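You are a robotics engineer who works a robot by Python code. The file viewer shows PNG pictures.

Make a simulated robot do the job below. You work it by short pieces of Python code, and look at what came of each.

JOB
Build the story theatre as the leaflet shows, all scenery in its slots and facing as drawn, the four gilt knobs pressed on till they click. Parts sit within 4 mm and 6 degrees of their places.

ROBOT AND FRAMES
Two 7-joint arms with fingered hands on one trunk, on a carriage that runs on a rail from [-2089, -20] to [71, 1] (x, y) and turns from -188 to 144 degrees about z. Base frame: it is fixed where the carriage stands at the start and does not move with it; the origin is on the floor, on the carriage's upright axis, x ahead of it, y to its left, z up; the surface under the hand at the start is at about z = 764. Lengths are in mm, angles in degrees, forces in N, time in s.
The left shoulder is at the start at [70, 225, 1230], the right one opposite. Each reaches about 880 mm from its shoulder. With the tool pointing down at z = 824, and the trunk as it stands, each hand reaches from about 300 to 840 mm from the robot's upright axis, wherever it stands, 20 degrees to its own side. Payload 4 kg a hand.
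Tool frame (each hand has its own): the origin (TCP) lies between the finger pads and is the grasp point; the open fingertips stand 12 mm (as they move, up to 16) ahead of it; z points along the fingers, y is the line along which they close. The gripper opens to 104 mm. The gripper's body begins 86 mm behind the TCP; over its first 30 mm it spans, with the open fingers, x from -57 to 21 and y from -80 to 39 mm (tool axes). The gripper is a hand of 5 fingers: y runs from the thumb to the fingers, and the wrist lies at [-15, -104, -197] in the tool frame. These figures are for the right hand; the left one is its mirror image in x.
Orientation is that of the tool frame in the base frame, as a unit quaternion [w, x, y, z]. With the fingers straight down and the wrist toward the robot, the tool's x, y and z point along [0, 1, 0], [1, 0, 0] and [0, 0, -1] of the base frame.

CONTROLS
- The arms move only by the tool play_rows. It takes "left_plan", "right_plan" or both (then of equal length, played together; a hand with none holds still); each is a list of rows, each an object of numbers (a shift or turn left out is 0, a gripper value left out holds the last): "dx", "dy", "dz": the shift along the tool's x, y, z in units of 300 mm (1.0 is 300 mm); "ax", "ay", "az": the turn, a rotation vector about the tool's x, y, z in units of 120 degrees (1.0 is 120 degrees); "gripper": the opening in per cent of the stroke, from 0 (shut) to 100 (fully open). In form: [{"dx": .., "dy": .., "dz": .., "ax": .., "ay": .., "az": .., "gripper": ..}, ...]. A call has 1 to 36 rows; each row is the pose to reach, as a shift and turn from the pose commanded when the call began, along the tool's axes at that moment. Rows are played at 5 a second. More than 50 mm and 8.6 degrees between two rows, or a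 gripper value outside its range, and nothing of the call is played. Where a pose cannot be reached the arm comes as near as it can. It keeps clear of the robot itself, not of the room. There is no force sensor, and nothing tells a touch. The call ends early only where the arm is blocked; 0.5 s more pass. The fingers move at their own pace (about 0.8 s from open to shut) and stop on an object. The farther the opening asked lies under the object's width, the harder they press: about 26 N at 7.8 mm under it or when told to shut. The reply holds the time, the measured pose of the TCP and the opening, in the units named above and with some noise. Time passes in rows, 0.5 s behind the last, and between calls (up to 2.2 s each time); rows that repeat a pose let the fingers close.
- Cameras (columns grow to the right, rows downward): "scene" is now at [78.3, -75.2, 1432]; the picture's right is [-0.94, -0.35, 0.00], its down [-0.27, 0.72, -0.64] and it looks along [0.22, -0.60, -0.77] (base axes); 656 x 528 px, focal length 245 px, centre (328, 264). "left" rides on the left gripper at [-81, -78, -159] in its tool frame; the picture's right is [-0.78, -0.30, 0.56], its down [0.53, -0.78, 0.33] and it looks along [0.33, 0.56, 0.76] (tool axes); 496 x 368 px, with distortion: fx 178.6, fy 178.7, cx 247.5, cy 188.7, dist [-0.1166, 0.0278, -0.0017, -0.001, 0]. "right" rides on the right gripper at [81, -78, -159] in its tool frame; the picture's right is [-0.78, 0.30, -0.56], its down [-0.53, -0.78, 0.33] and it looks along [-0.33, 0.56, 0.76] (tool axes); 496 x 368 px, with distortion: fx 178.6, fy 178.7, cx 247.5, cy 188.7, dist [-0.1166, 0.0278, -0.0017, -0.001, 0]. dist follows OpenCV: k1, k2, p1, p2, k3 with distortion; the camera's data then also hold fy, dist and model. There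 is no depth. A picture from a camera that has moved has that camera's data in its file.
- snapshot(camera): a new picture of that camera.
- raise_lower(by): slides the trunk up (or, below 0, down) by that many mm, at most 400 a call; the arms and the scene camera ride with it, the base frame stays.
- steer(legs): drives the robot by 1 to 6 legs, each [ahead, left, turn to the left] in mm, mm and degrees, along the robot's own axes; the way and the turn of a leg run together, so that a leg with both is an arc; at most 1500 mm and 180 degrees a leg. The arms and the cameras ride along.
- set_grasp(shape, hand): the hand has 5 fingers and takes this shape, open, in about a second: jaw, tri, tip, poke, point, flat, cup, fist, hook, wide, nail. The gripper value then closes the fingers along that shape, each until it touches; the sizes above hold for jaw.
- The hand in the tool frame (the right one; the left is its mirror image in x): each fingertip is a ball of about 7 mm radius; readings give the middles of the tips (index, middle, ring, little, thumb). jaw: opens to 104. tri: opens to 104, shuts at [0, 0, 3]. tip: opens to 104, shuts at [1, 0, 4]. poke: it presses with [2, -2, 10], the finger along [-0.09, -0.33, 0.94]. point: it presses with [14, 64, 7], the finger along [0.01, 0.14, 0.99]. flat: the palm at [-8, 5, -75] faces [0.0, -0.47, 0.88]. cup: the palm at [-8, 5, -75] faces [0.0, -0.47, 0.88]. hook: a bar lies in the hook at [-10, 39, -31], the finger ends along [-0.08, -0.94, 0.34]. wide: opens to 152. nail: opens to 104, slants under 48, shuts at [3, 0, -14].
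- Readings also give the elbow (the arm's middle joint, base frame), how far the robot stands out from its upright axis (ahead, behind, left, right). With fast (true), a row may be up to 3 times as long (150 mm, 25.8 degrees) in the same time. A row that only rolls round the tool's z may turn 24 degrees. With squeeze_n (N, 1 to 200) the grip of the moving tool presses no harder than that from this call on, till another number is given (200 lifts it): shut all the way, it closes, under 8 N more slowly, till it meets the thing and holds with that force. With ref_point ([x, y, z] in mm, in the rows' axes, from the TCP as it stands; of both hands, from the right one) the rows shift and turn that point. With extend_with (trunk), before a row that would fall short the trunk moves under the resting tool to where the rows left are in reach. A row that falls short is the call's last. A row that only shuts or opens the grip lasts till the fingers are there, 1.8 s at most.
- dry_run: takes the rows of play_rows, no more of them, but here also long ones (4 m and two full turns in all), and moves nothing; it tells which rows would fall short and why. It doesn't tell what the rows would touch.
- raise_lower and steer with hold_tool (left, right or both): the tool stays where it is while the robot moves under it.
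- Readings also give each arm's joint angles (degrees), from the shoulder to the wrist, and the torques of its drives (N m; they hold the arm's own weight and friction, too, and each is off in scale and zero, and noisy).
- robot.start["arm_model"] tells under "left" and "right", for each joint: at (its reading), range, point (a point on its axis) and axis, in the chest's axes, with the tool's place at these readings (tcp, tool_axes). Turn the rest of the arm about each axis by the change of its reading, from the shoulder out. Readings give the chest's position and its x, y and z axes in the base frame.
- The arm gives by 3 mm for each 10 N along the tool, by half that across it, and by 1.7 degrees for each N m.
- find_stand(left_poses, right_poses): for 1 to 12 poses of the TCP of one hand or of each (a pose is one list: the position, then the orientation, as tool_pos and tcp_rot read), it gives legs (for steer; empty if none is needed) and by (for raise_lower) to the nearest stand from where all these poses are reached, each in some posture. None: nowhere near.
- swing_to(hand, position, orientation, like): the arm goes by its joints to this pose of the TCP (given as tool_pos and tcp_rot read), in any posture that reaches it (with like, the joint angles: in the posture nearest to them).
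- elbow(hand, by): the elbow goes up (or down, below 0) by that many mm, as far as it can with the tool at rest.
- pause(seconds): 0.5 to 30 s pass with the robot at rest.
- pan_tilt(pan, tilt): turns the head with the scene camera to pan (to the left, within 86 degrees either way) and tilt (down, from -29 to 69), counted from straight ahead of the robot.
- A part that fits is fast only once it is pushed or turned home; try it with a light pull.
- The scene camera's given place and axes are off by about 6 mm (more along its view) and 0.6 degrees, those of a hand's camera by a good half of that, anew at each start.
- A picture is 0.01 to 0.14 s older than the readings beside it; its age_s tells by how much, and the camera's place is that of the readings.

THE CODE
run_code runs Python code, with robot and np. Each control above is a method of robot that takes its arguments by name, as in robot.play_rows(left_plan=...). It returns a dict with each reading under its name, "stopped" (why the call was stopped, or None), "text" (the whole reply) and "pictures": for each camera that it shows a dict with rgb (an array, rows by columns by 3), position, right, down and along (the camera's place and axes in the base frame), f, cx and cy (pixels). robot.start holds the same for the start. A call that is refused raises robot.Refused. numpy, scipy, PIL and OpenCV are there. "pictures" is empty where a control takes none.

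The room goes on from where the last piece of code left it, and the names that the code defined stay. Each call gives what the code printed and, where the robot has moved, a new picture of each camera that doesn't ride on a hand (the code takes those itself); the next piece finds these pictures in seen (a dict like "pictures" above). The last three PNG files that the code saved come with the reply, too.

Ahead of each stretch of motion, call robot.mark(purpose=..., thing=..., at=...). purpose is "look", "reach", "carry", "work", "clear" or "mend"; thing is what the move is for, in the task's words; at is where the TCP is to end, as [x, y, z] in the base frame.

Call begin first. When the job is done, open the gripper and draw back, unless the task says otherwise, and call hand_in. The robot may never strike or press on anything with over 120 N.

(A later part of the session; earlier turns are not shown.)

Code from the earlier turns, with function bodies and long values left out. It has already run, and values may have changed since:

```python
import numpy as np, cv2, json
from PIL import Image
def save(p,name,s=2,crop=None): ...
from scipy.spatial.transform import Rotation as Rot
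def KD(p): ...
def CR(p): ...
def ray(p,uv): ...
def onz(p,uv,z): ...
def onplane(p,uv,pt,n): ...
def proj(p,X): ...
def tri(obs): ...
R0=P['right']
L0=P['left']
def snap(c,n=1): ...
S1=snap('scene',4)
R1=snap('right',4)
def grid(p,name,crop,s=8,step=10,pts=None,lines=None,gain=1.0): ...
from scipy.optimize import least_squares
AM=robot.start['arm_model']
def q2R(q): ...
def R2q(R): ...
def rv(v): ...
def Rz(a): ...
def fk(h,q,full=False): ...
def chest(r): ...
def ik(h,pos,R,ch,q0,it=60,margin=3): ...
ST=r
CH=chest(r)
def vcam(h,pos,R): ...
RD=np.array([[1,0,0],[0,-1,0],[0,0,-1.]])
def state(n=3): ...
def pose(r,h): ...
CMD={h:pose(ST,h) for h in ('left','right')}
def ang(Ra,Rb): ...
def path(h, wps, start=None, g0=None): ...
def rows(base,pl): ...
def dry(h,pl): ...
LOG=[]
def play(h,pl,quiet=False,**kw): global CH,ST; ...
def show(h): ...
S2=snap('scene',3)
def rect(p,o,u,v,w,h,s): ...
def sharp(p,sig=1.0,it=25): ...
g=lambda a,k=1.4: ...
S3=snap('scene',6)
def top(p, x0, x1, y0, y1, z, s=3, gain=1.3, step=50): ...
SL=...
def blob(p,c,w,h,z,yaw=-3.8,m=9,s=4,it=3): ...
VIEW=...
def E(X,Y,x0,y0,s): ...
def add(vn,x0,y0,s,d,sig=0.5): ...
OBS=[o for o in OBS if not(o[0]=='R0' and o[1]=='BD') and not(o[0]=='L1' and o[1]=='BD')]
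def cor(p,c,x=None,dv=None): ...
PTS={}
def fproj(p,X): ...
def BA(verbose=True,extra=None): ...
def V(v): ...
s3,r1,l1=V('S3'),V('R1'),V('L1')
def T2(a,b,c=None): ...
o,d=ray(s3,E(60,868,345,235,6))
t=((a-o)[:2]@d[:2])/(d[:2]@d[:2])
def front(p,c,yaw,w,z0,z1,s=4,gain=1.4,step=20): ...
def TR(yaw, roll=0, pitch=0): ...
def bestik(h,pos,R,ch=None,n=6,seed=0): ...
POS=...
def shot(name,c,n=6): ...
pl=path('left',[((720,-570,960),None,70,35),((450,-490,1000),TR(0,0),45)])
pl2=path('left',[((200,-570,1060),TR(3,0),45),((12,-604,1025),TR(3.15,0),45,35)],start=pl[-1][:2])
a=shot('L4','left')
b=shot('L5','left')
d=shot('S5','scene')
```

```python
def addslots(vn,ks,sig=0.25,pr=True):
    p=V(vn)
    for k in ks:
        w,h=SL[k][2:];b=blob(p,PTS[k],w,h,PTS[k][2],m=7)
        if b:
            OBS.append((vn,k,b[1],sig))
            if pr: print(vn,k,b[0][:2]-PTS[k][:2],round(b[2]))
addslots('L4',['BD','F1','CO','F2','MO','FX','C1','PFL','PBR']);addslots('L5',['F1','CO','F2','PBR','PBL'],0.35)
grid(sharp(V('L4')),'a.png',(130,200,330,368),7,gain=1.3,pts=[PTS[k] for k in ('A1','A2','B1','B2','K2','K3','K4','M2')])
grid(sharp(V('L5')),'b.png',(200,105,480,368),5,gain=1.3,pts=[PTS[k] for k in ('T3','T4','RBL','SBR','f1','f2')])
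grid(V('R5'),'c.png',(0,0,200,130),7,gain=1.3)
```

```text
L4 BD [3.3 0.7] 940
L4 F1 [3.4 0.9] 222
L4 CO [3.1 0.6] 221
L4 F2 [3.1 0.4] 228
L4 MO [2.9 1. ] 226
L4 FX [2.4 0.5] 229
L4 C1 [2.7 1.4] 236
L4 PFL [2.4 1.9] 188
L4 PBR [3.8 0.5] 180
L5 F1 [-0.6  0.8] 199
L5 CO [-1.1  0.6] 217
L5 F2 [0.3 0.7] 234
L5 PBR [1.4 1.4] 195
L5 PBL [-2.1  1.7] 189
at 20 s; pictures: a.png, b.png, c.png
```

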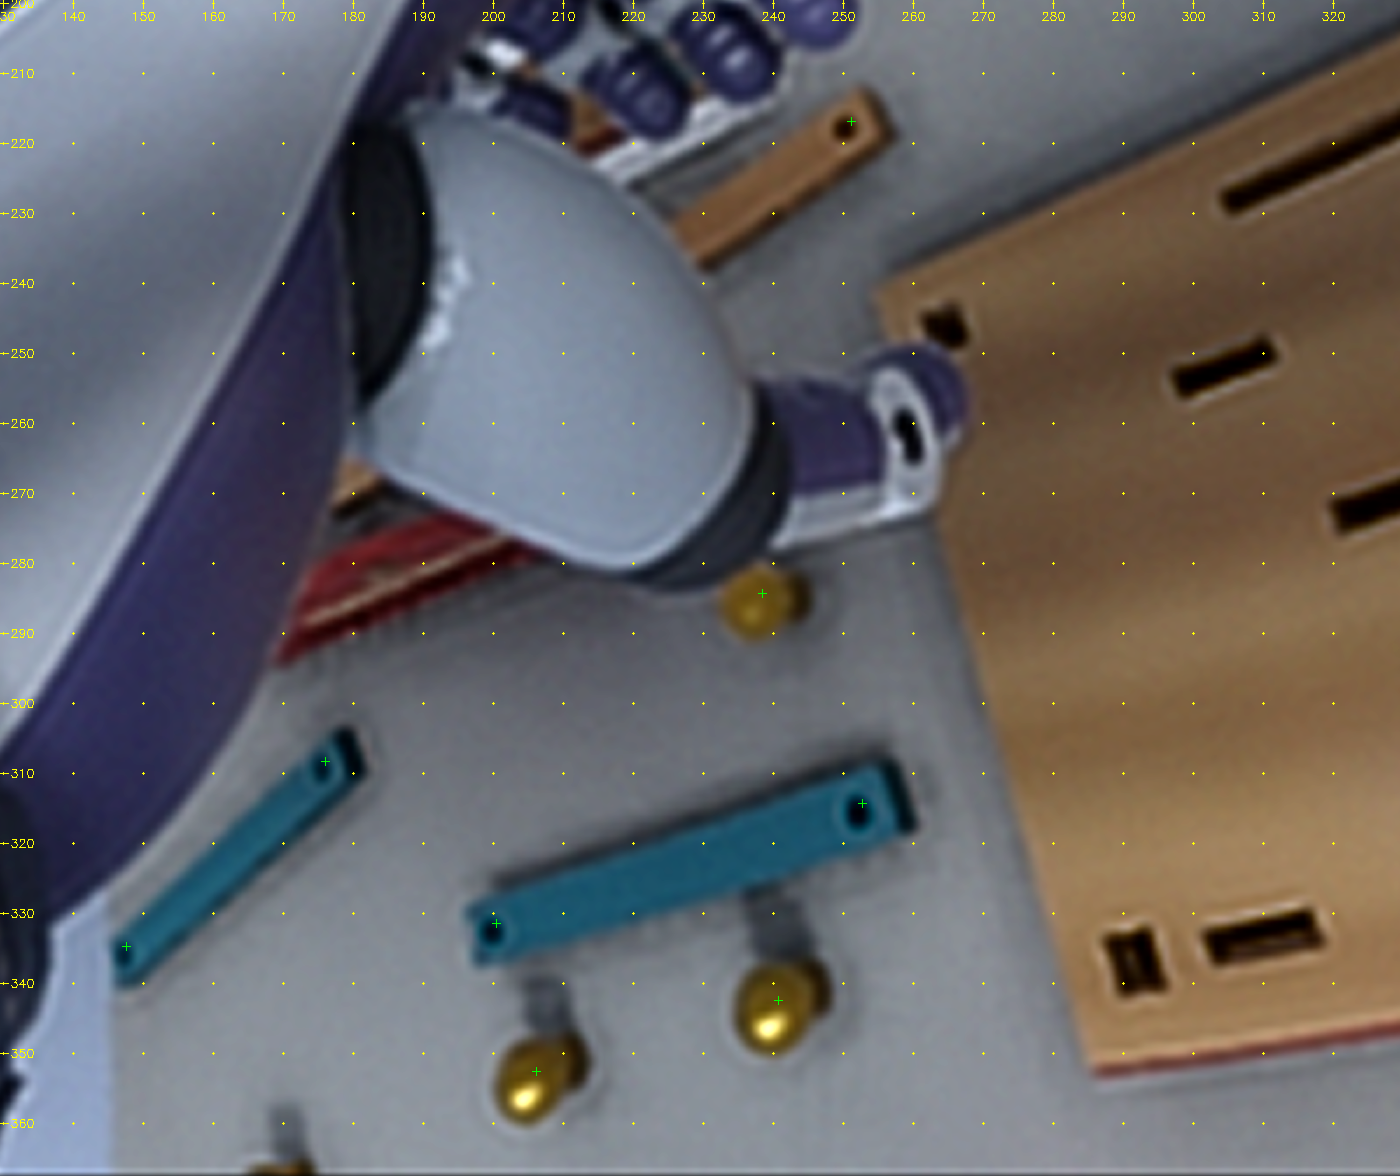

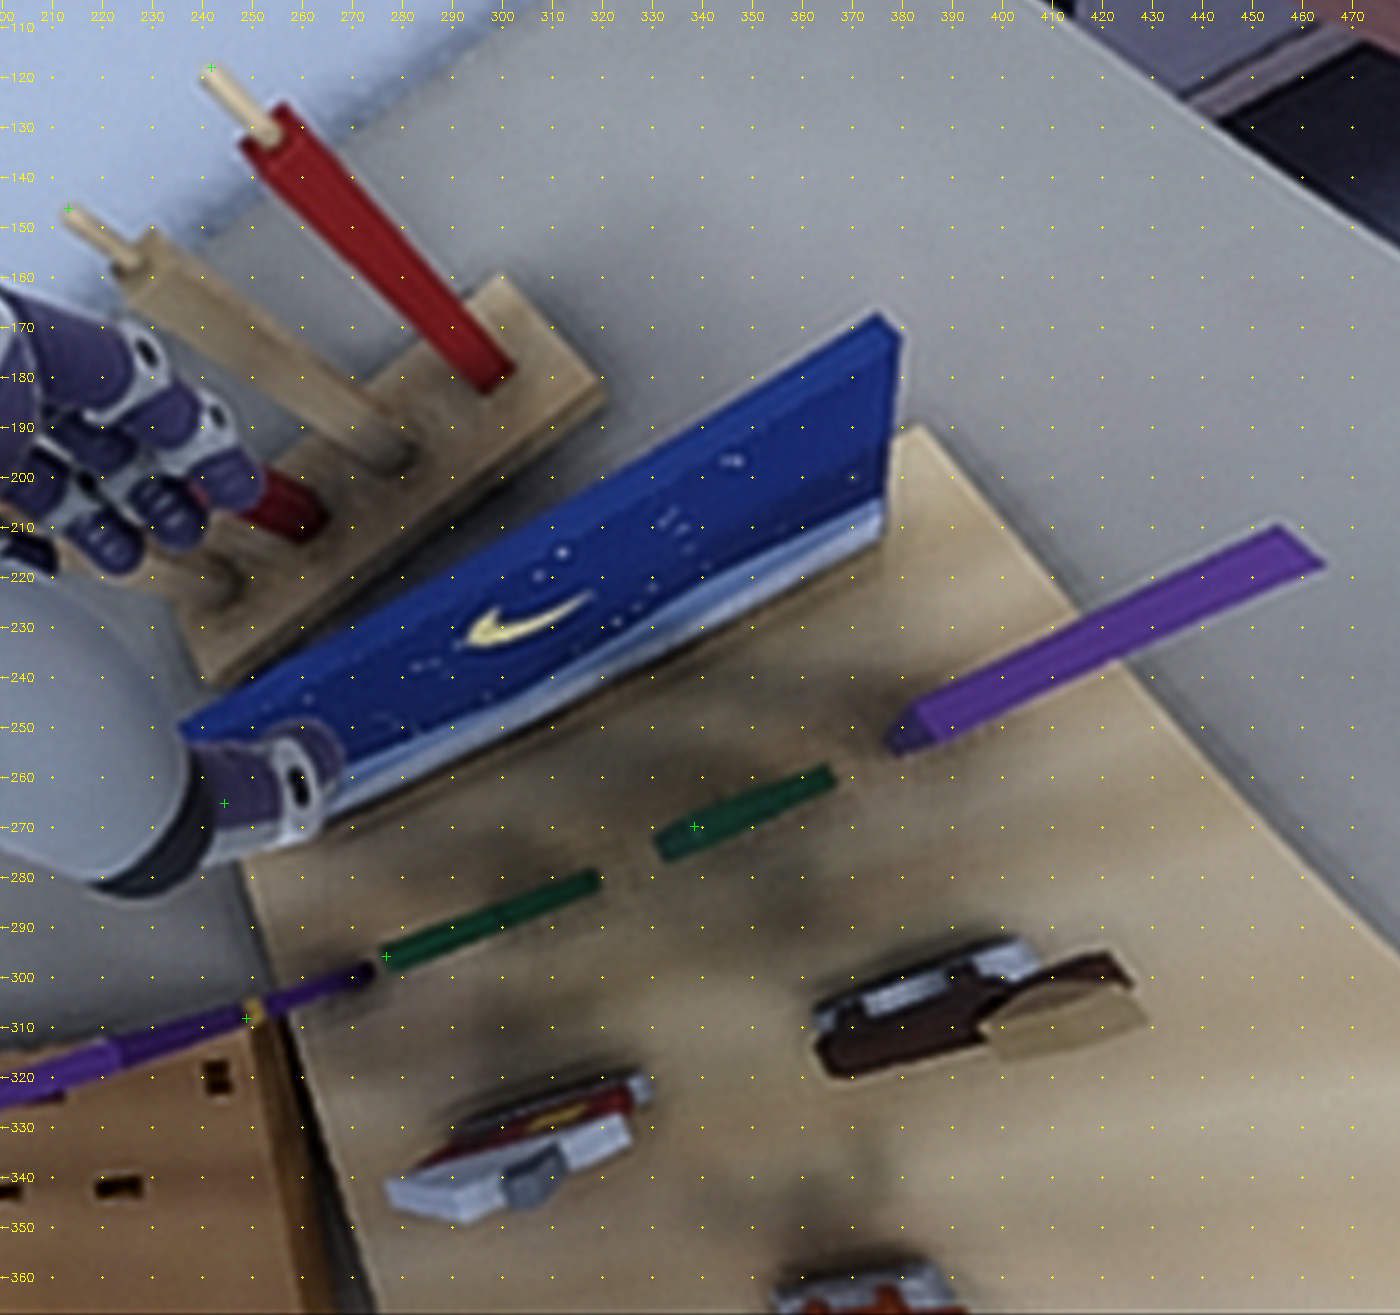

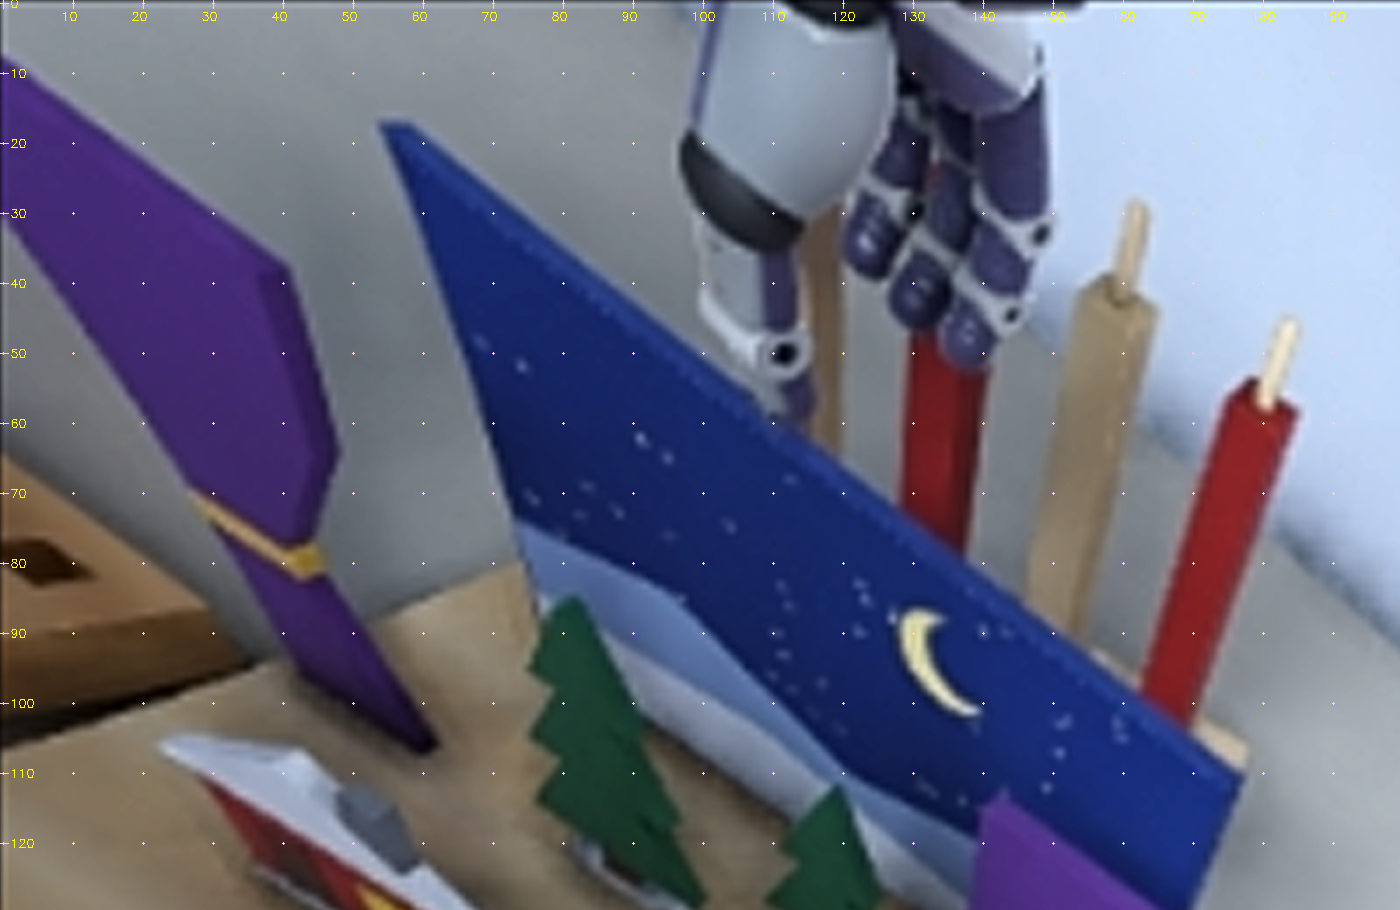

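```python
add('L4',130,200,7,{'M2':(845,128),'A1':(492,931),'A2':(857,813),'B1':(125,954),'B2':(323,769),'K2':(529,1079),'K3':(774,1007),'K4':(756,604)},0.3)
add('L5',200,105,5,{'T3':(70,213),'T4':(210,74),'RBR':(920,424),'bTRb':(877,313),'bTRf':(902,337),'c2TLb':(915,703),'c2TRb':(1279,524),'c2TRf':(1326,564)},0.5)
add('R1',0,0,6,{'bTLf':(324,108),'bTLb':(350,105),'bTRb':(1067,663),'c2TLb':(862,678),'c2TRb':(1012,797)},0.6)
add('L1',265,150,6,{'bTLf':(243,724),'bTLb':(236,706),'bTRb':(1050,350),'bTRf':(1068,372)},0.6)
add('S3',345,235,6,{'bTRb':(977,522),'bTRf':(979,535),'c2TRb':(1043,688)},0.6)
BA()
def tips(r,h):
    p,R=pose(r,h);return np.array(r[h+'_fingertips'])@R.T+p
ST5=ST
tp=tips(ST,'left')
def circ(p,name,crop,s,C,rad=7,gain=1.3):
    L=[]
    for c in C:
        d=c-p['position'];d/=np.linalg.norm(d);u=np.cross(d,[0,0,1.]);u/=np.linalg.norm(u);v=np.cross(d,u)
        L.append([c+rad*(u*np.cos(t)+v*np.sin(t)) for t in np.linspace(0,2*np.pi,13)])
    grid(p,name,crop,s,lines=L,gain=gain)
circ(sharp(V('L5')),'a.png',(190,155,290,290),8,tp);circ(V('R5'),'b.png',(85,0,165,75),10,tp)
```

```text
scene [3.48, -1.21, 1.44, 0.05, 0.2, 0.07] [2.17, 2.4, 1.35, 0.17, 0.15, 0.09]
left [0.19, -3.89, 7.19, -0.28, -0.14, -0.03] [0.97, 1.09, 1.16, 0.08, 0.09, 0.07]
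right [3.33, 2.27, 2.97, -0.11, 0.03, 0.0] [1.32, 1.23, 1.17, 0.11, 0.1, 0.09]
stand [-0.23, 0.42, -0.0] zs 792.9 1.5 cost 34.9 385
F1 [ 464.3 -479.2  792.9] [1.  1.  1.5] | CO [ 381.1 -473.5  792.9] [0.9 1.  1.5] | F2 [ 297.9 -467.7  792.9] [0.8 0.9 1.5] | MO [ 439.2 -431.1  792.9] [0.9 0.9 1.5] | FX [ 340.1 -380.1  792.9] [0.8 0.9 1.5] | C1 [ 517.3 -347.8  792.9] [1.  0.9 1.5] | C2 [ 273.2 -331.4  792.9] [0.8 0.9 1.5] | PFL [ 553.1 -350.1  792.9] [1.  1.  1.5] | PFR [ 237.4 -328.9  792.9] [0.8 0.9 1.5] | PBL [ 541.4 -525.8  792.9] [1.1 1.1 1.5] | PBR [ 225.2 -505.   792.9] [0.9 1.  1.5] | BD [ 382.7 -515.6  792.9] [0.9 1.  1.5] | T2 [  94.3 -737.6 1023.6] [1.3 1.7 1.9] | T3 [  34.6 -748.2 1024.2] [1.2 1.6 1.8] | T4 [ -23.7 -758.2 1023.9] [1.1 1.8 1.8] | RFR [-175.5 -382.5  791.8] [1.3 1.5 3.8] | RBR [-160.7 -641.1  792. ] [1.3 2.  4.2] | RBL [ 188.3 -620.3  788. ] [2.3 1.8 3.8] | SBR [ 202.1 -524.8  793.3] [1.1 1.2 2. ] | f1 [  53.  -535.9  932.4] [1.4 1.6 2.3] | f2 [ -36.3 -541.9  932.1] [1.2 1.8 2.5] | T1 [ 153.3 -727.9 1023.9] [1.1 1.5 1.9] | RFL [ 172.4 -362.8  787.8] [0.9 1.1 2.5] | A1 [ 811.4 -401.6  777.2] [2.1 1.2 2.1] | A2 [ 635.1 -404.3  778.8] [1.5 1.1 2. ] | B1 [1073.6 -432.5  776.1] [3.4 1.5 2.4] | B2 [ 902.8 -478.2  776.9] [2.5 1.5 2.2] | H1 [ 953.4 -542.8  775.9] [3.2 2.3 2.9] | M1 [ 872.8 -594.   778. ] [2.3 1.5 2.2] | M2 [ 561.2 -616.   773.8] [3.2 3.  5.6] | K1 [ 959.8 -333.1  784.7] [2.8 1.3 2.4] | K2 [ 793.3 -354.8  786.3] [2.  1.1 2. ] | K3 [ 679.9 -359.7  786.8] [1.6 1.  1.9] | K4 [ 646.5 -473.9  785.7] [4.5 1.5 5.8] | bTRb [-126.2 -617.8  977.5] [1.  1.3 2.1] | bTRf [-126.7 -610.5  977.9] [1.2 1.4 3. ] | c2TLb [ -90.  -546.8  982.6] [0.9 1.1 2.4] | c2TRb [-153.  -550.7  979.5] [1.1 1.1 2.1] | bTLf [ 151.2 -595.5  974. ] [1.8 1.4 2.4] | bTLb [ 150.7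 -602.5  975. ] [1.8 1.4 2.4] | 
{'R0': 0.11, 'S0': 0.09, 'L0': 0.08, 'S3': 0.2, 'L1': 0.19, 'L2': 0.14, 'R1': 0.26, 'L3': 0.09, 'L4': 0.1, 'L5': 0.14}
at 20 s; pictures: a.png, b.png
```

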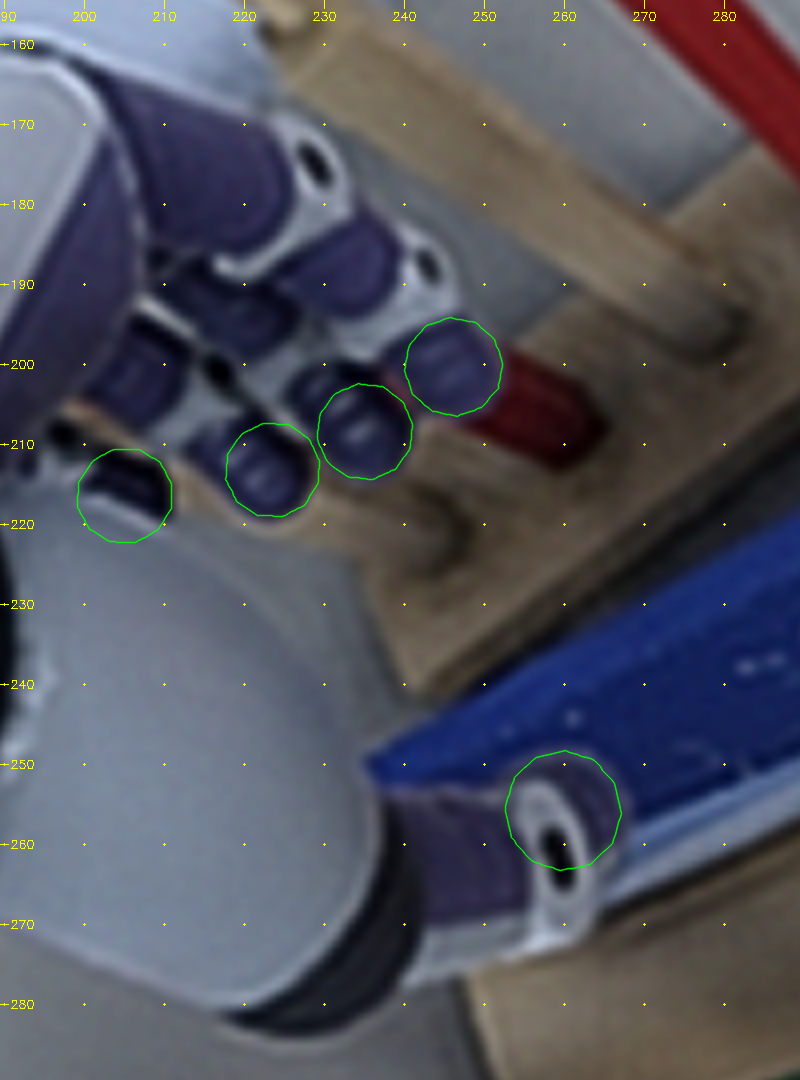

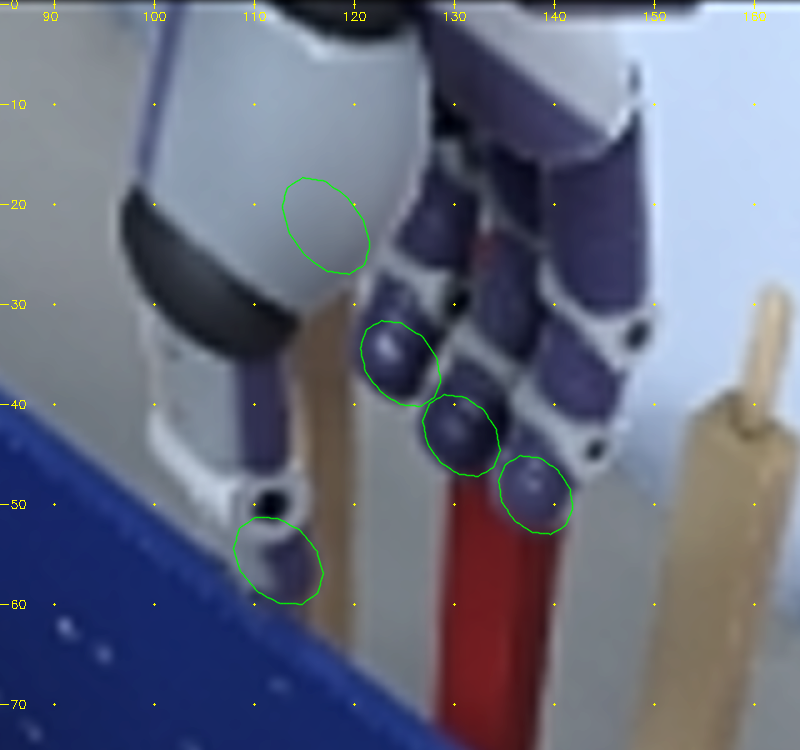

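```python
ps=[robot.snapshot(camera='left')['pictures']['left'] for i in range(8)]
print(np.round(np.std([p['position'] for p in ps],0),2).tolist(),np.round(np.std([p['along'] for p in ps],0)*57.3,3).tolist())
PAIR={'left':[(pose(robot.start,'left'),L0),(pose(ST5,'left'),VIEW['L5'][1])],'right':[(pose(robot.start,'right'),R0),(pose(ST5,'right'),VIEW['R5'][1])]}
for h in PAIR:
    for (p,R),c in PAIR[h]: print(h,R.T@(c['position']-p),np.round(CR(c)@R,4).tolist())
print(LOG[-1][-600:])
```

```text
[0.0, 0.0, 0.0] [0.0, 0.0, 0.0]
left [ -80.9  -79.8 -157.7] [[-0.7769, -0.2969, 0.5552], [0.5344, -0.7771, 0.3324], [0.3328, 0.5549, 0.7624]]
left [ -82.4  -78.1 -157.7] [[-0.7752, -0.2973, 0.5574], [0.5362, -0.7762, 0.3316], [0.3341, 0.556, 0.7611]]
right [  82.5  -78.  -159.1] [[-0.7773, 0.2966, -0.5549], [-0.5338, -0.7776, 0.3322], [-0.3329, 0.5544, 0.7627]]
right [  82.3  -78.6 -159.8] [[-0.7758, 0.2974, -0.5564], [-0.5352, -0.7773, 0.3308], [-0.3341, 0.5544, 0.7622]]
 2.5], [-11.2, 58.5, 4.4], [-28.5, 58.8, -0.3], [-43.6, 56.9, -19.1], [-0.4, -59.3, 1.2]]
right_joint angles: [-18.5, 53.0, 48.3, 137.2, 67.2, -96.1, 16.4]
right_joint torques: [2.93, 12.43, 6.0, 1.68, -0.12, 0.64, 0.02]
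right_elbow: [-435.4, -69.0, 1144.7]
left joints allow a turn about the tool's z of: [120.0, -50.0]
trunk travel left (down, up): [-825.0, 115.0]
robot x, y, heading: [65.0, 0.8, -84.4]
stands out: [665.0, 334.0, 285.0, 2377.0]
chest position: [65.4, 1.0, 1330.3]
chest axes: [[0.0972, -0.9953, 0.0], [0.9953, 0.0972, -0.0003], [0.0003, 0.0001, 1.0]]
head pan, tilt: [25.0, 48.1]
at 20 s; pictures: none, as the robot has not moved
```

```python
print(R1['position'],VIEW['R5'][1]['position'],np.round(R1['along'],4).tolist(),np.round(VIEW['R5'][1]['along'],4).tolist())
print(S1['position'],S2['position'],S3['position'],VIEW['S5'][1]['position'])
print([np.round(x['along'],4).tolist() for x in (S1,S2,S3,VIEW['S5'][1])])
for t in LOG:
    print([l for l in t.split('\n') if l.startswith(('right_tool_pos','right_tcp_rot','chest pos','right_joint an'))])
a=np.array([p['rgb'].astype(float) for p in ps]);print('pixel noise',a.std(0).mean())
p,R=pose(ST,'left');T,RT=fk('left',ST['left_joint angles']);print(CH[1]@T+CH[0],p)
```

```text
[-241.9 -310.8 1313.7] [-241.5 -310.8 1313.8] [-0.2779, -0.5858, -0.7613] [-0.2782, -0.5859, -0.7611]
[ 112.6 -120.1 1535.4] [ 111.7 -121.2 1536.3] [ 112.5 -120.  1534.7] [ 113.  -120.  1535.2]
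[[0.3403, -0.5753, -0.7438], [0.3407, -0.5747, -0.7441], [0.3404, -0.5753, -0.7438], [0.3401, -0.5753, -0.7439]]
['right_tool_pos: [-316.2, -397.6, 1153.0]', 'right_tcp_rot: [0.001, 0.999, 0.049, 0.001]', 'right_joint angles: [-18.6, 52.9, 48.2, 137.2, 67.0, -96.0, 16.3]', 'chest position: [65.7, 0.5, 1330.5]']
['right_tool_pos: [-316.1, -397.4, 1154.0]', 'right_tcp_rot: [0.001, 0.999, 0.049, 0.0]', 'right_joint angles: [-18.4, 53.1, 48.3, 137.2, 67.2, -96.2, 16.5]', 'chest position: [65.5, 0.4, 1329.1]']
['right_tool_pos: [-316.2, -397.5, 1154.0]', 'right_tcp_rot: [0.001, 0.999, 0.049, 0.0]', 'right_joint angles: [-18.4, 53.1, 48.3, 137.2, 67.2, -96.2, 16.5]', 'chest position: [65.3, 0.3, 1329.1]']
['right_tool_pos: [-315.7, -397.4, 1154.2]', 'right_tcp_rot: [0.001, 0.999, 0.049, 0.0]', 'right_joint angles: [-18.5, 53.0, 48.3, 137.2, 67.2, -96.1, 16.4]', 'chest position: [65.4, 1.0, 1330.3]']
pixel noise 5.347163590162404
[  11.9 -606.3 1026.8] [  12.3 -606.7 1026.3]
at 20 s; pictures: none, as the robot has not moved
```

```python
def meas(h,r=None):
    r=r or ST;p,R=pose(r,h);c,C=chest(r);T,RT=fk(h,r[h+'_joint angles'])
    u,s,vt=np.linalg.svd(0.5*R+0.5*C@RT);return p,u@vt
def sync(h): CMD[h]=meas(h)
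sync('left')
pl=path('left',[((12.2,-606.6,985),TR(3.13),32,25),((12.2,-606.6,960),None,32,13)])
play('left',pl)
play('left',path('left',[(None,None,0)]),squeeze_n=26)
print(ST['left_fingertips'])
a=shot('L6','left');b=shot('R6','right')
grid(sharp(a),'a.png',(150,130,420,330),5,gain=1.3);grid(b,'b.png',(40,0,200,160),7,gain=1.3)
```

```text
left t 22.5 pos [  14.8 -604.8  960.1] err [2.6 1.8 0.1] rot err [0.0, -0.11, 0.31] open 32.6 q [57.7, -1.1, -75.3, 72.3, 20.6, -78.3, 68.6] tq [14.26, -3.34, 3.77, 4.3, -1.11, 0.3, 0.0] elb [300.8, -337.7, 1151.1] chestz 1330.2
left t 24.1 pos [  14.5 -604.7  959.8] err [ 2.3  1.9 -0.2] rot err [0.01, -0.23, -0.04] open 0.1 q [57.7, -1.2, -75.3, 72.2, 20.6, -78.3, 68.4] tq [14.68, -3.06, 3.92, 4.41, -0.77, 0.33, 0.09] elb [297.6, -340.4, 1151.2] chestz 1330.2
[[-7.2, 5.1, 4.4], [11.2, 5.8, 3.1], [28.2, 5.2, 0.9], [42.9, 4.6, -12.1], [-1.1, -12.4, 3.2]]
at 24 s; pictures: scene, a.png, b.png
```

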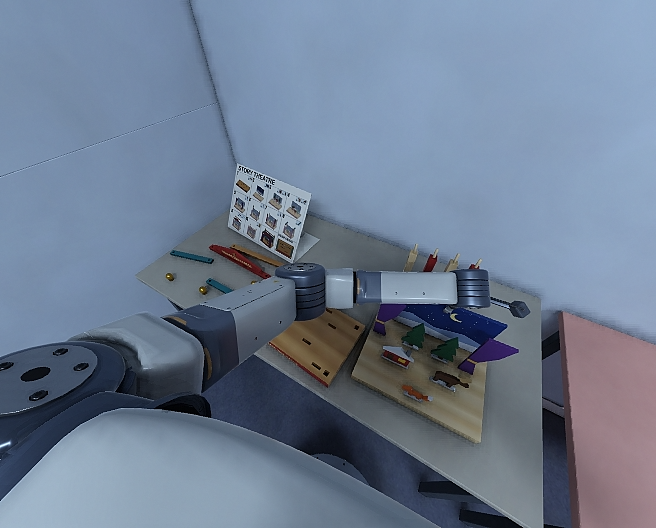

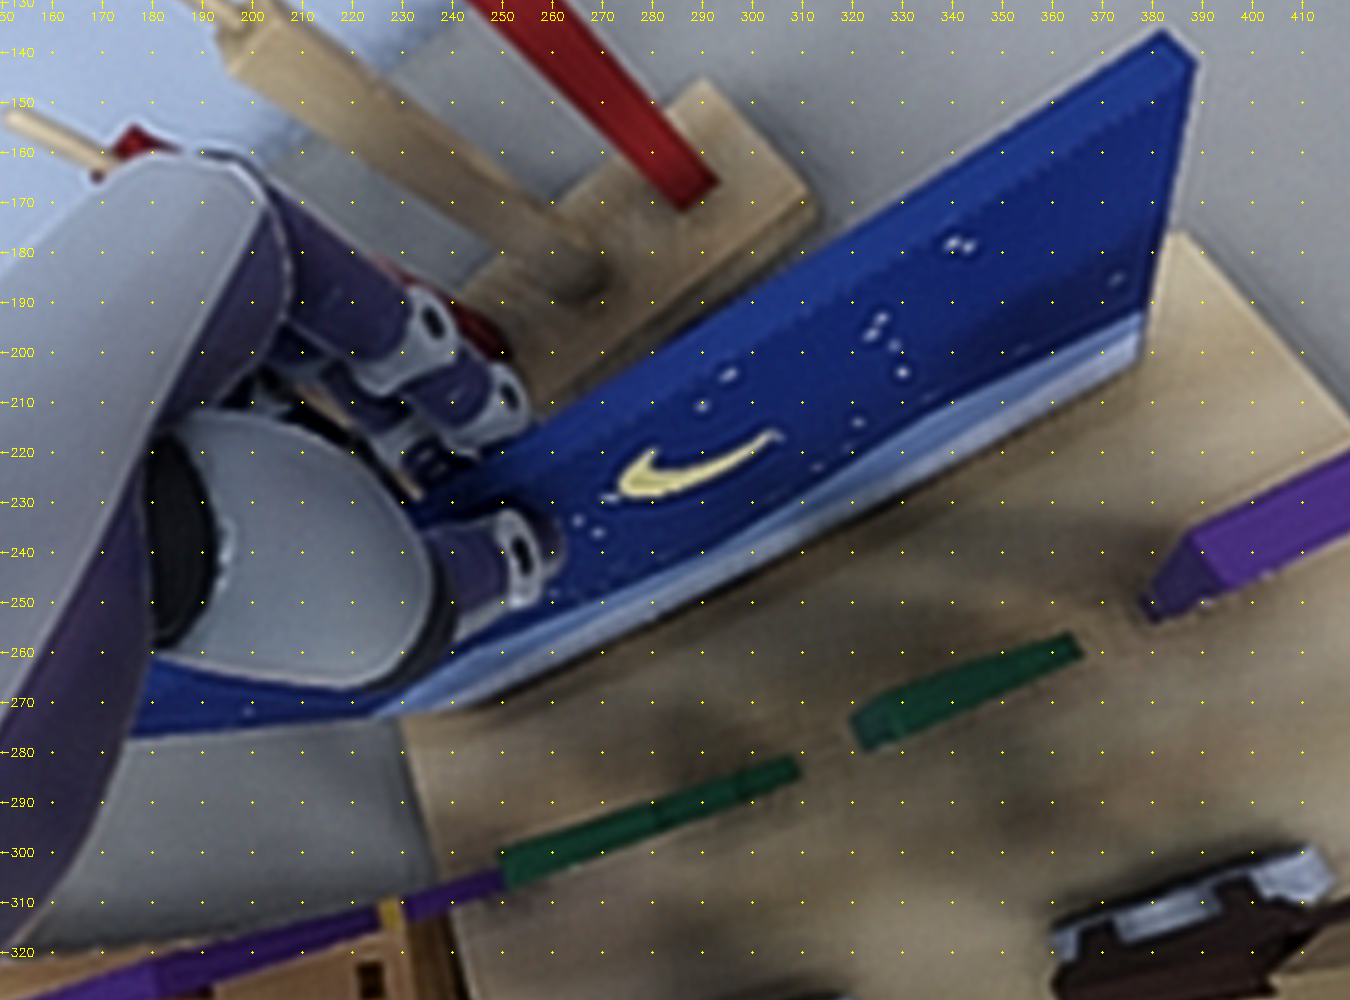

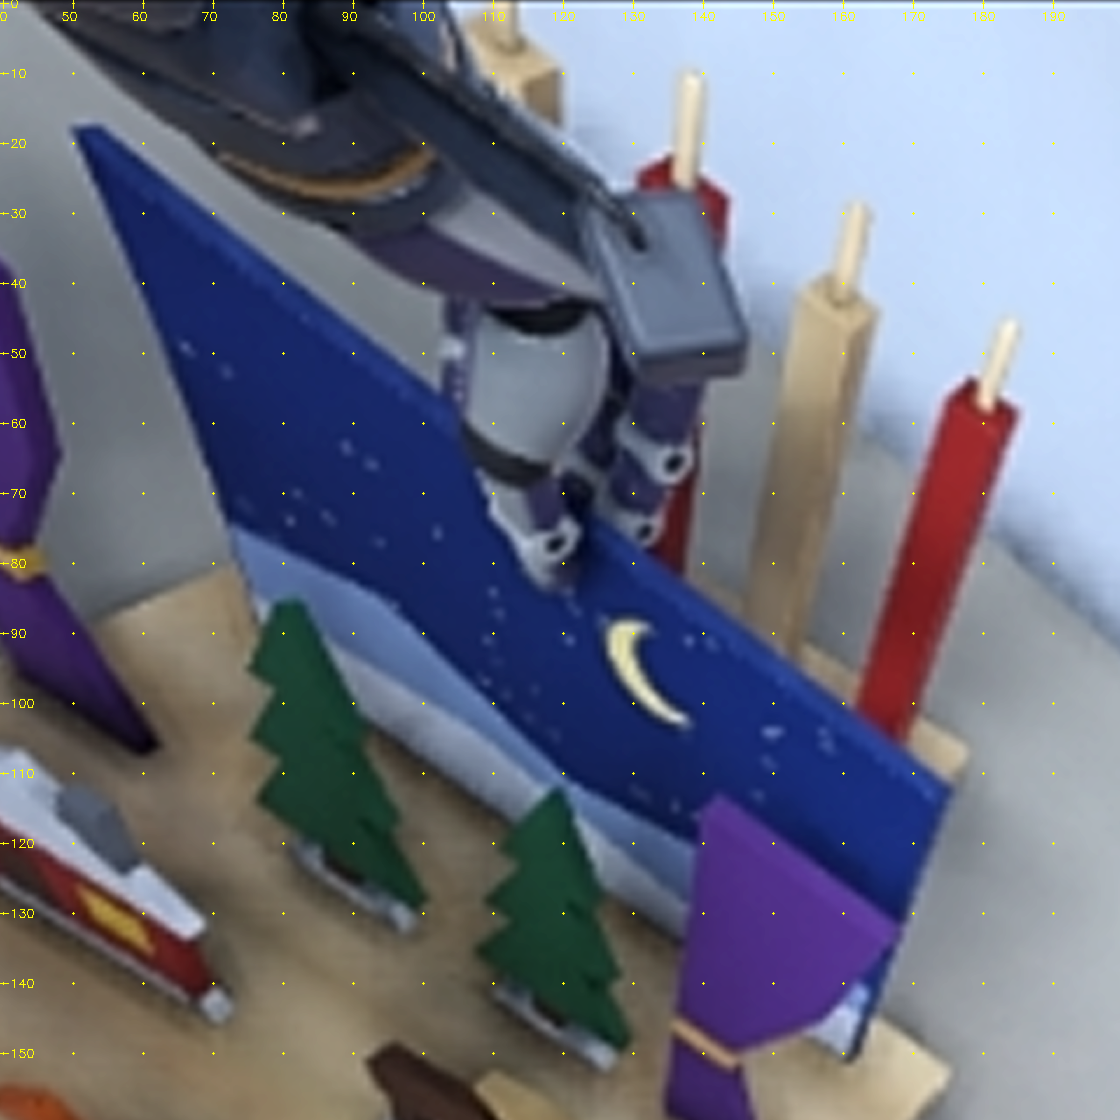

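```python
robot.mark(purpose="carry",thing="backdrop",at=[383,-519,963])
p0=CMD['left'][0].copy()
pl=path('left',[(p0+[0,-4,4],None,0),(p0+[0,-4.5,28],None,0,8),(p0+[0,-4.5,50],None,0,12)])
play('left',pl);print(ST['left_fingertips']);STa=ST
a=shot('L7','left');b=shot('R7','right');c=shot('S7','scene')
grid(sharp(a),'a.png',(150,130,420,330),5,gain=1.3);grid(b,'b.png',(40,0,200,160),7,gain=1.3);grid(c,'c.png',(370,270,530,400),7,gain=1.3)
```

```text
left t 25.9 pos [  11.2 -608.6 1007.6] err [-1.   2.5 -2.4] rot err [-0.11, -0.0, 0.54] open 0.1 q [60.9, -1.4, -72.2, 75.1, 22.8, -83.5, 66.9] tq [16.09, -3.47, 4.66, 4.33, -1.15, 0.28, 0.0] elb [299.5, -347.5, 1168.8] chestz 1330.2
[[-6.4, 7.6, 4.8], [11.2, 5.8, 3.1], [28.6, 3.0, -0.8], [42.1, 1.9, -12.3], [-1.7, -9.7, 3.2]]
at 26 s; pictures: scene, a.png, b.png, c.png
```

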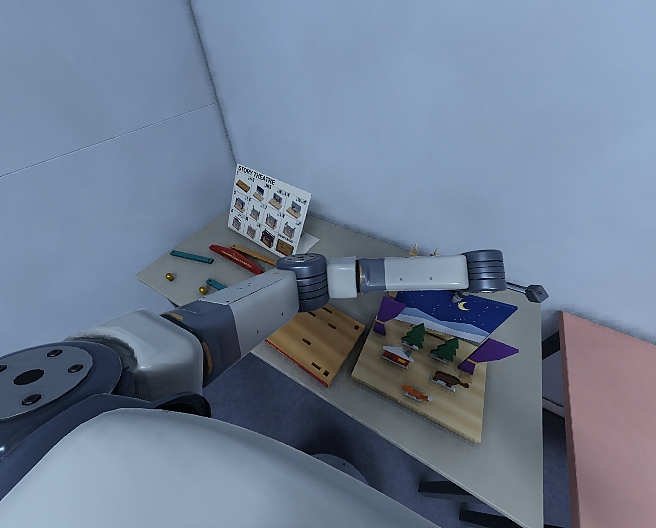

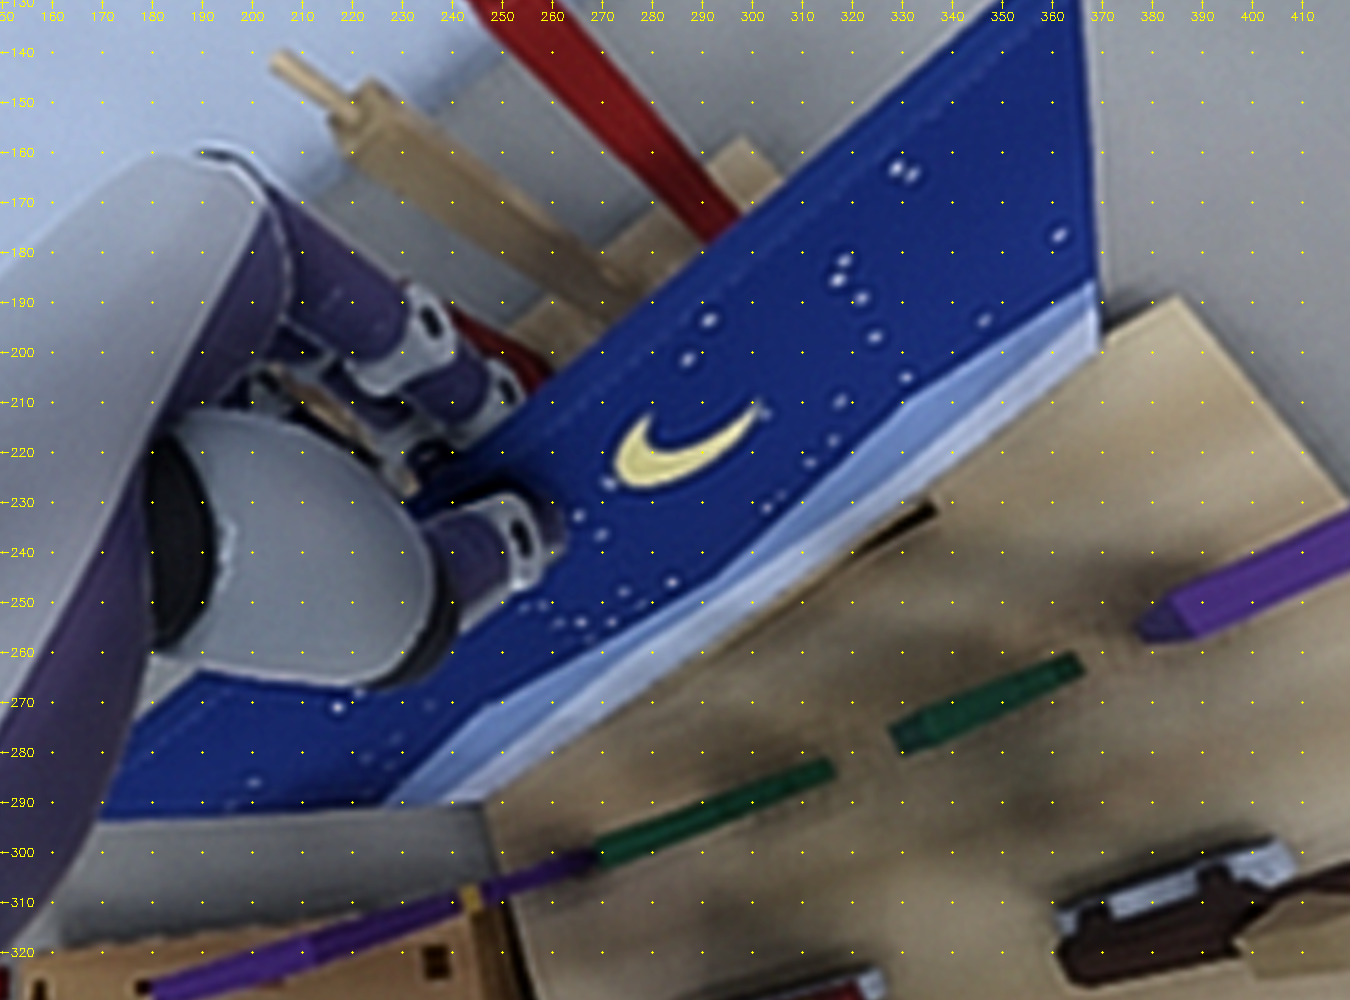

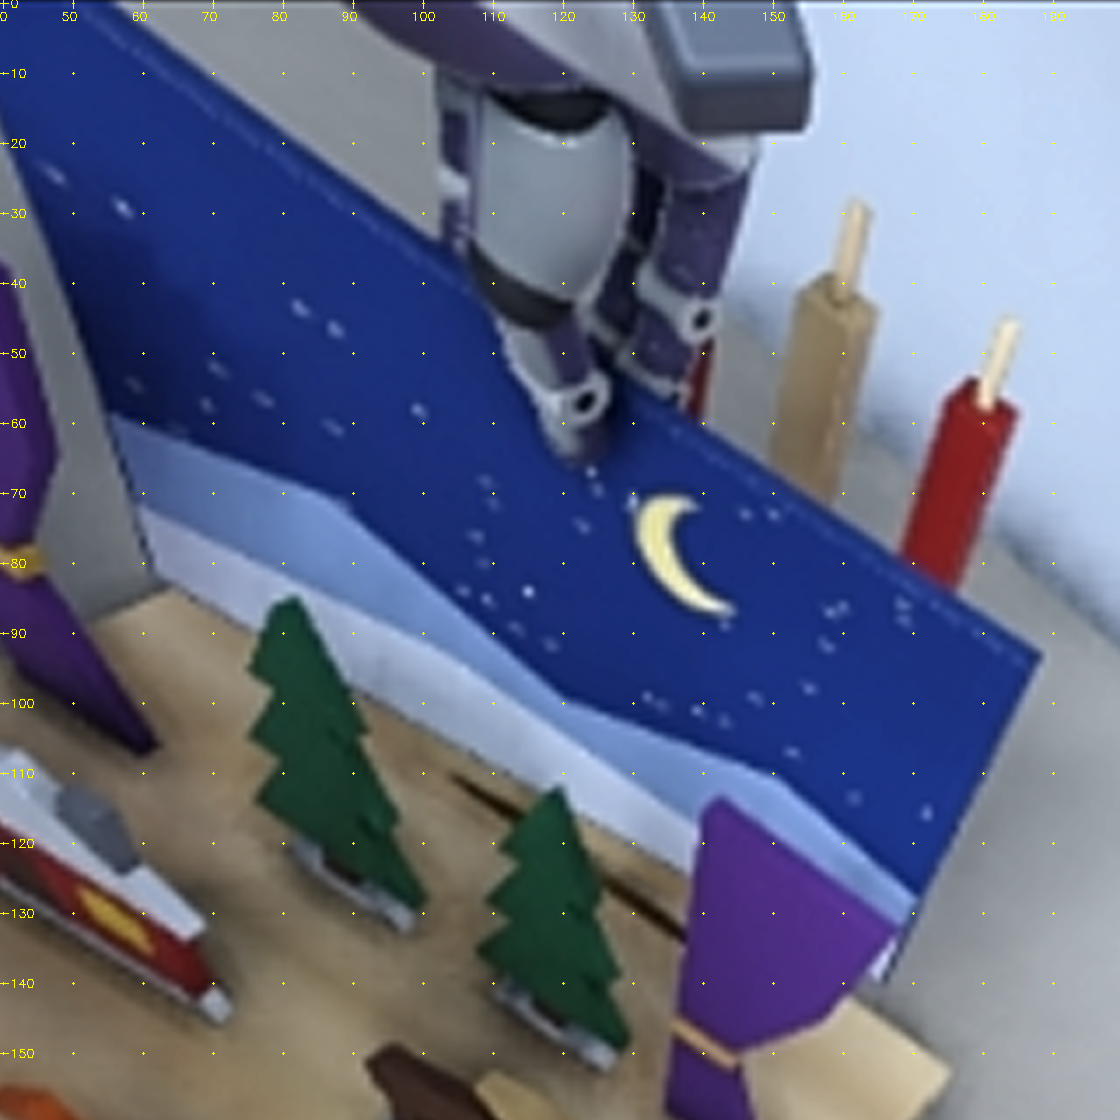

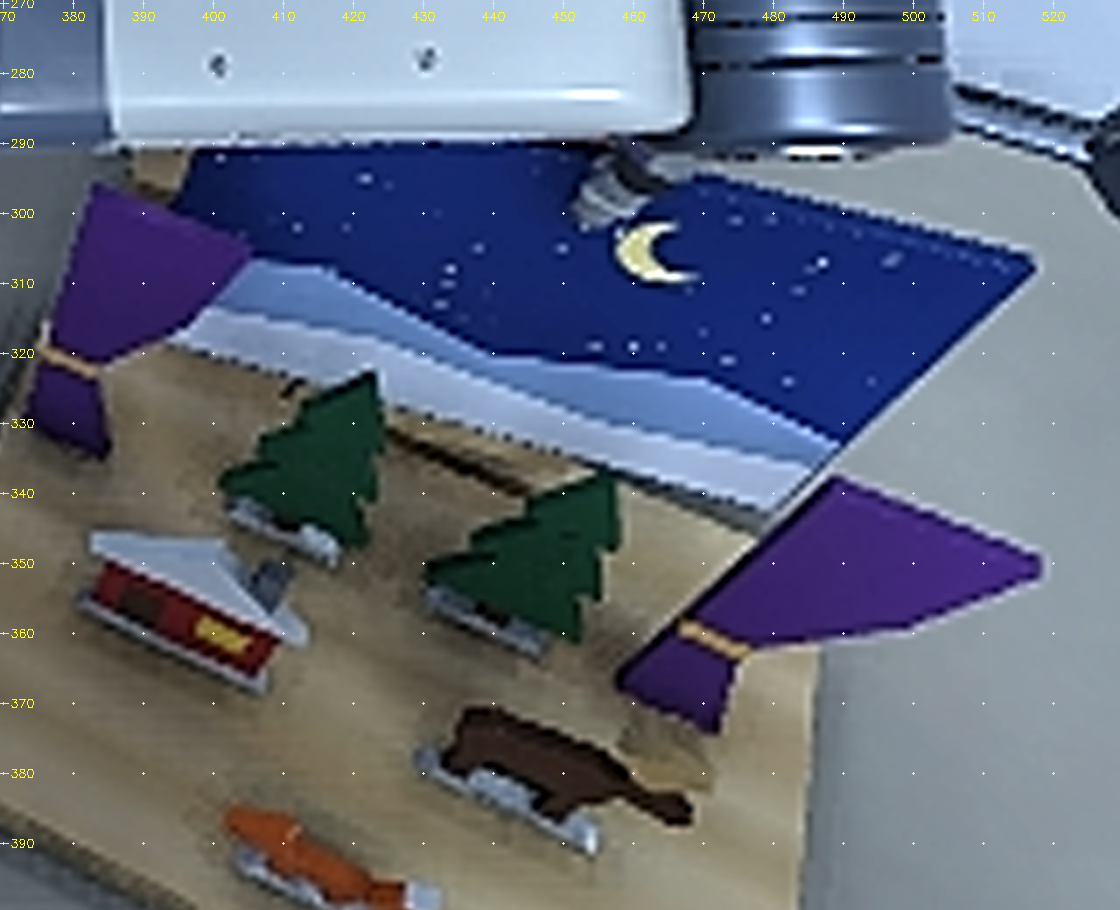

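```python
def fitpose(obs,R0_,t0,prior=None,verbose=True):
    # obs: (cam, modelpoint, uv)
    def f(x):
        R=rv(x[:3])@R0_;t=t0+x[3:]
        r=np.concatenate([fproj(p,(R@np.array(m,float)+t)[None])[0]-uv for p,m,uv in obs])
        return np.r_[r,x/np.array(prior if prior is not None else [100]*3+[1000]*3)*0.4]
    s=least_squares(f,np.zeros(6),loss='soft_l1',f_scale=0.7);x=s.x
    sd=0.4*np.sqrt(np.diag(np.linalg.pinv(s.jac.T@s.jac)))
    if verbose: print('res',s.fun[:-6],'sd',np.round(sd,2).tolist())
    return rv(x[:3])@R0_,t0+x[3:]
def eul(R): return Rot.from_matrix(R).as_euler('ZXY',degrees=True)
# piece frame: x to the robot's left, y toward the robot, z up; origin at mid-thickness, bottom of the body
R_rest=Rz(3.13);t_rest=np.array([12.2,-606.6,790.]);r1=V('R1');s3=V('S3');l5=V('L5')
def loc(p,uv,R,t,y=4): return R.T@(onplane(p,uv,t+R@[0,y,0],R[:,1])-t)
print('moon',loc(r1,E(810,527,0,0,6),R_rest,t_rest),loc(s3,E(690,462,345,235,6),R_rest,t_rest),loc(r1,E(838,609,0,0,6),R_rest,t_rest),loc(s3,E(698,508,345,235,6),R_rest,t_rest),loc(l5,E(594,596,200,105,5),R_rest,t_rest))
print('BR',loc(l5,E(880,540,200,105,5),R_rest,t_rest),loc(r1,E(968,910,0,0,6),R_rest,t_rest))
a,b,c=V('L7'),V('R7'),V('S7')
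ob=[(a,(-139,4,0),E(1100,349,150,130,5)),(a,(139,4,0),E(455,803,150,130,5)),(b,(139,4,0),E(155,572,40,0,7)),(b,(-139,-4,186),E(1043,655,40,0,7)),(b,(-139,4,0),E(884,984,40,0,7)),(c,(-139,-4,186),E(1035,262,370,270,7)),(c,(-139,4,0),E(762,517,370,270,7))]
print('moon now',tri([(a,E(650,415,150,130,5)),(b,E(699,504,40,0,7)),(c,E(680,226,370,270,7))]),tri([(a,E(760,402,150,130,5)),(b,E(735,609,40,0,7)),(c,E(698,277,370,270,7))]))
Rp,tp_=fitpose(ob,R_rest,t_rest+[0,0,48]);print(eul(Rp),tp_)
def outline(poly,R,t,th=8):
    P_=np.array(poly,float);f=[R@[x,th/2,z]+t for x,z in P_];k=[R@[x,-th/2,z]+t for x,z in P_]
    return [f+f[:1],k+k[:1]]
BDP=[(-139,0),(-61,0),(-61,-20),(61,-20),(61,0),(139,0),(139,186),(-139,186)]
grid(sharp(a),'a.png',(150,100,420,330),5,gain=1.3,lines=outline(BDP,Rp,tp_)[:1]);grid(b,'b.png',(20,0,200,160),7,gain=1.3,lines=outline(BDP,Rp,tp_)[:1]);grid(b,'c.png',(80,90,160,150),14,gain=1.5)
```

```text
moon [-32.2   4.  167.6] [-33.7   4.  165.9] [-48.1   4.  137.7] [-48.4   4.  136.5] [-50.2   4.  131.5]
BR [-138.3    4.    -2.8] [-139.1    4.     2.8]
moon now (array([ -22.7, -610.1,  999.3]), [0.7, 1.5, 1.4]) (array([ -39. , -612.2,  972.4]), [0.4, 0.3, 0.3])
res [-0.2  0.3  3.8 -0.6 -0.7 -0.4 -0.1  0.3 -0.5  0.2  0.2 -0.3  1.3 -0.6] sd [0.44, 0.21, 0.25, 0.45, 0.59, 0.88]
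[13.2  1.2 -2.4] [  13.7 -597.4  839.7]
at 26 s; pictures: a.png, b.png, c.png
```

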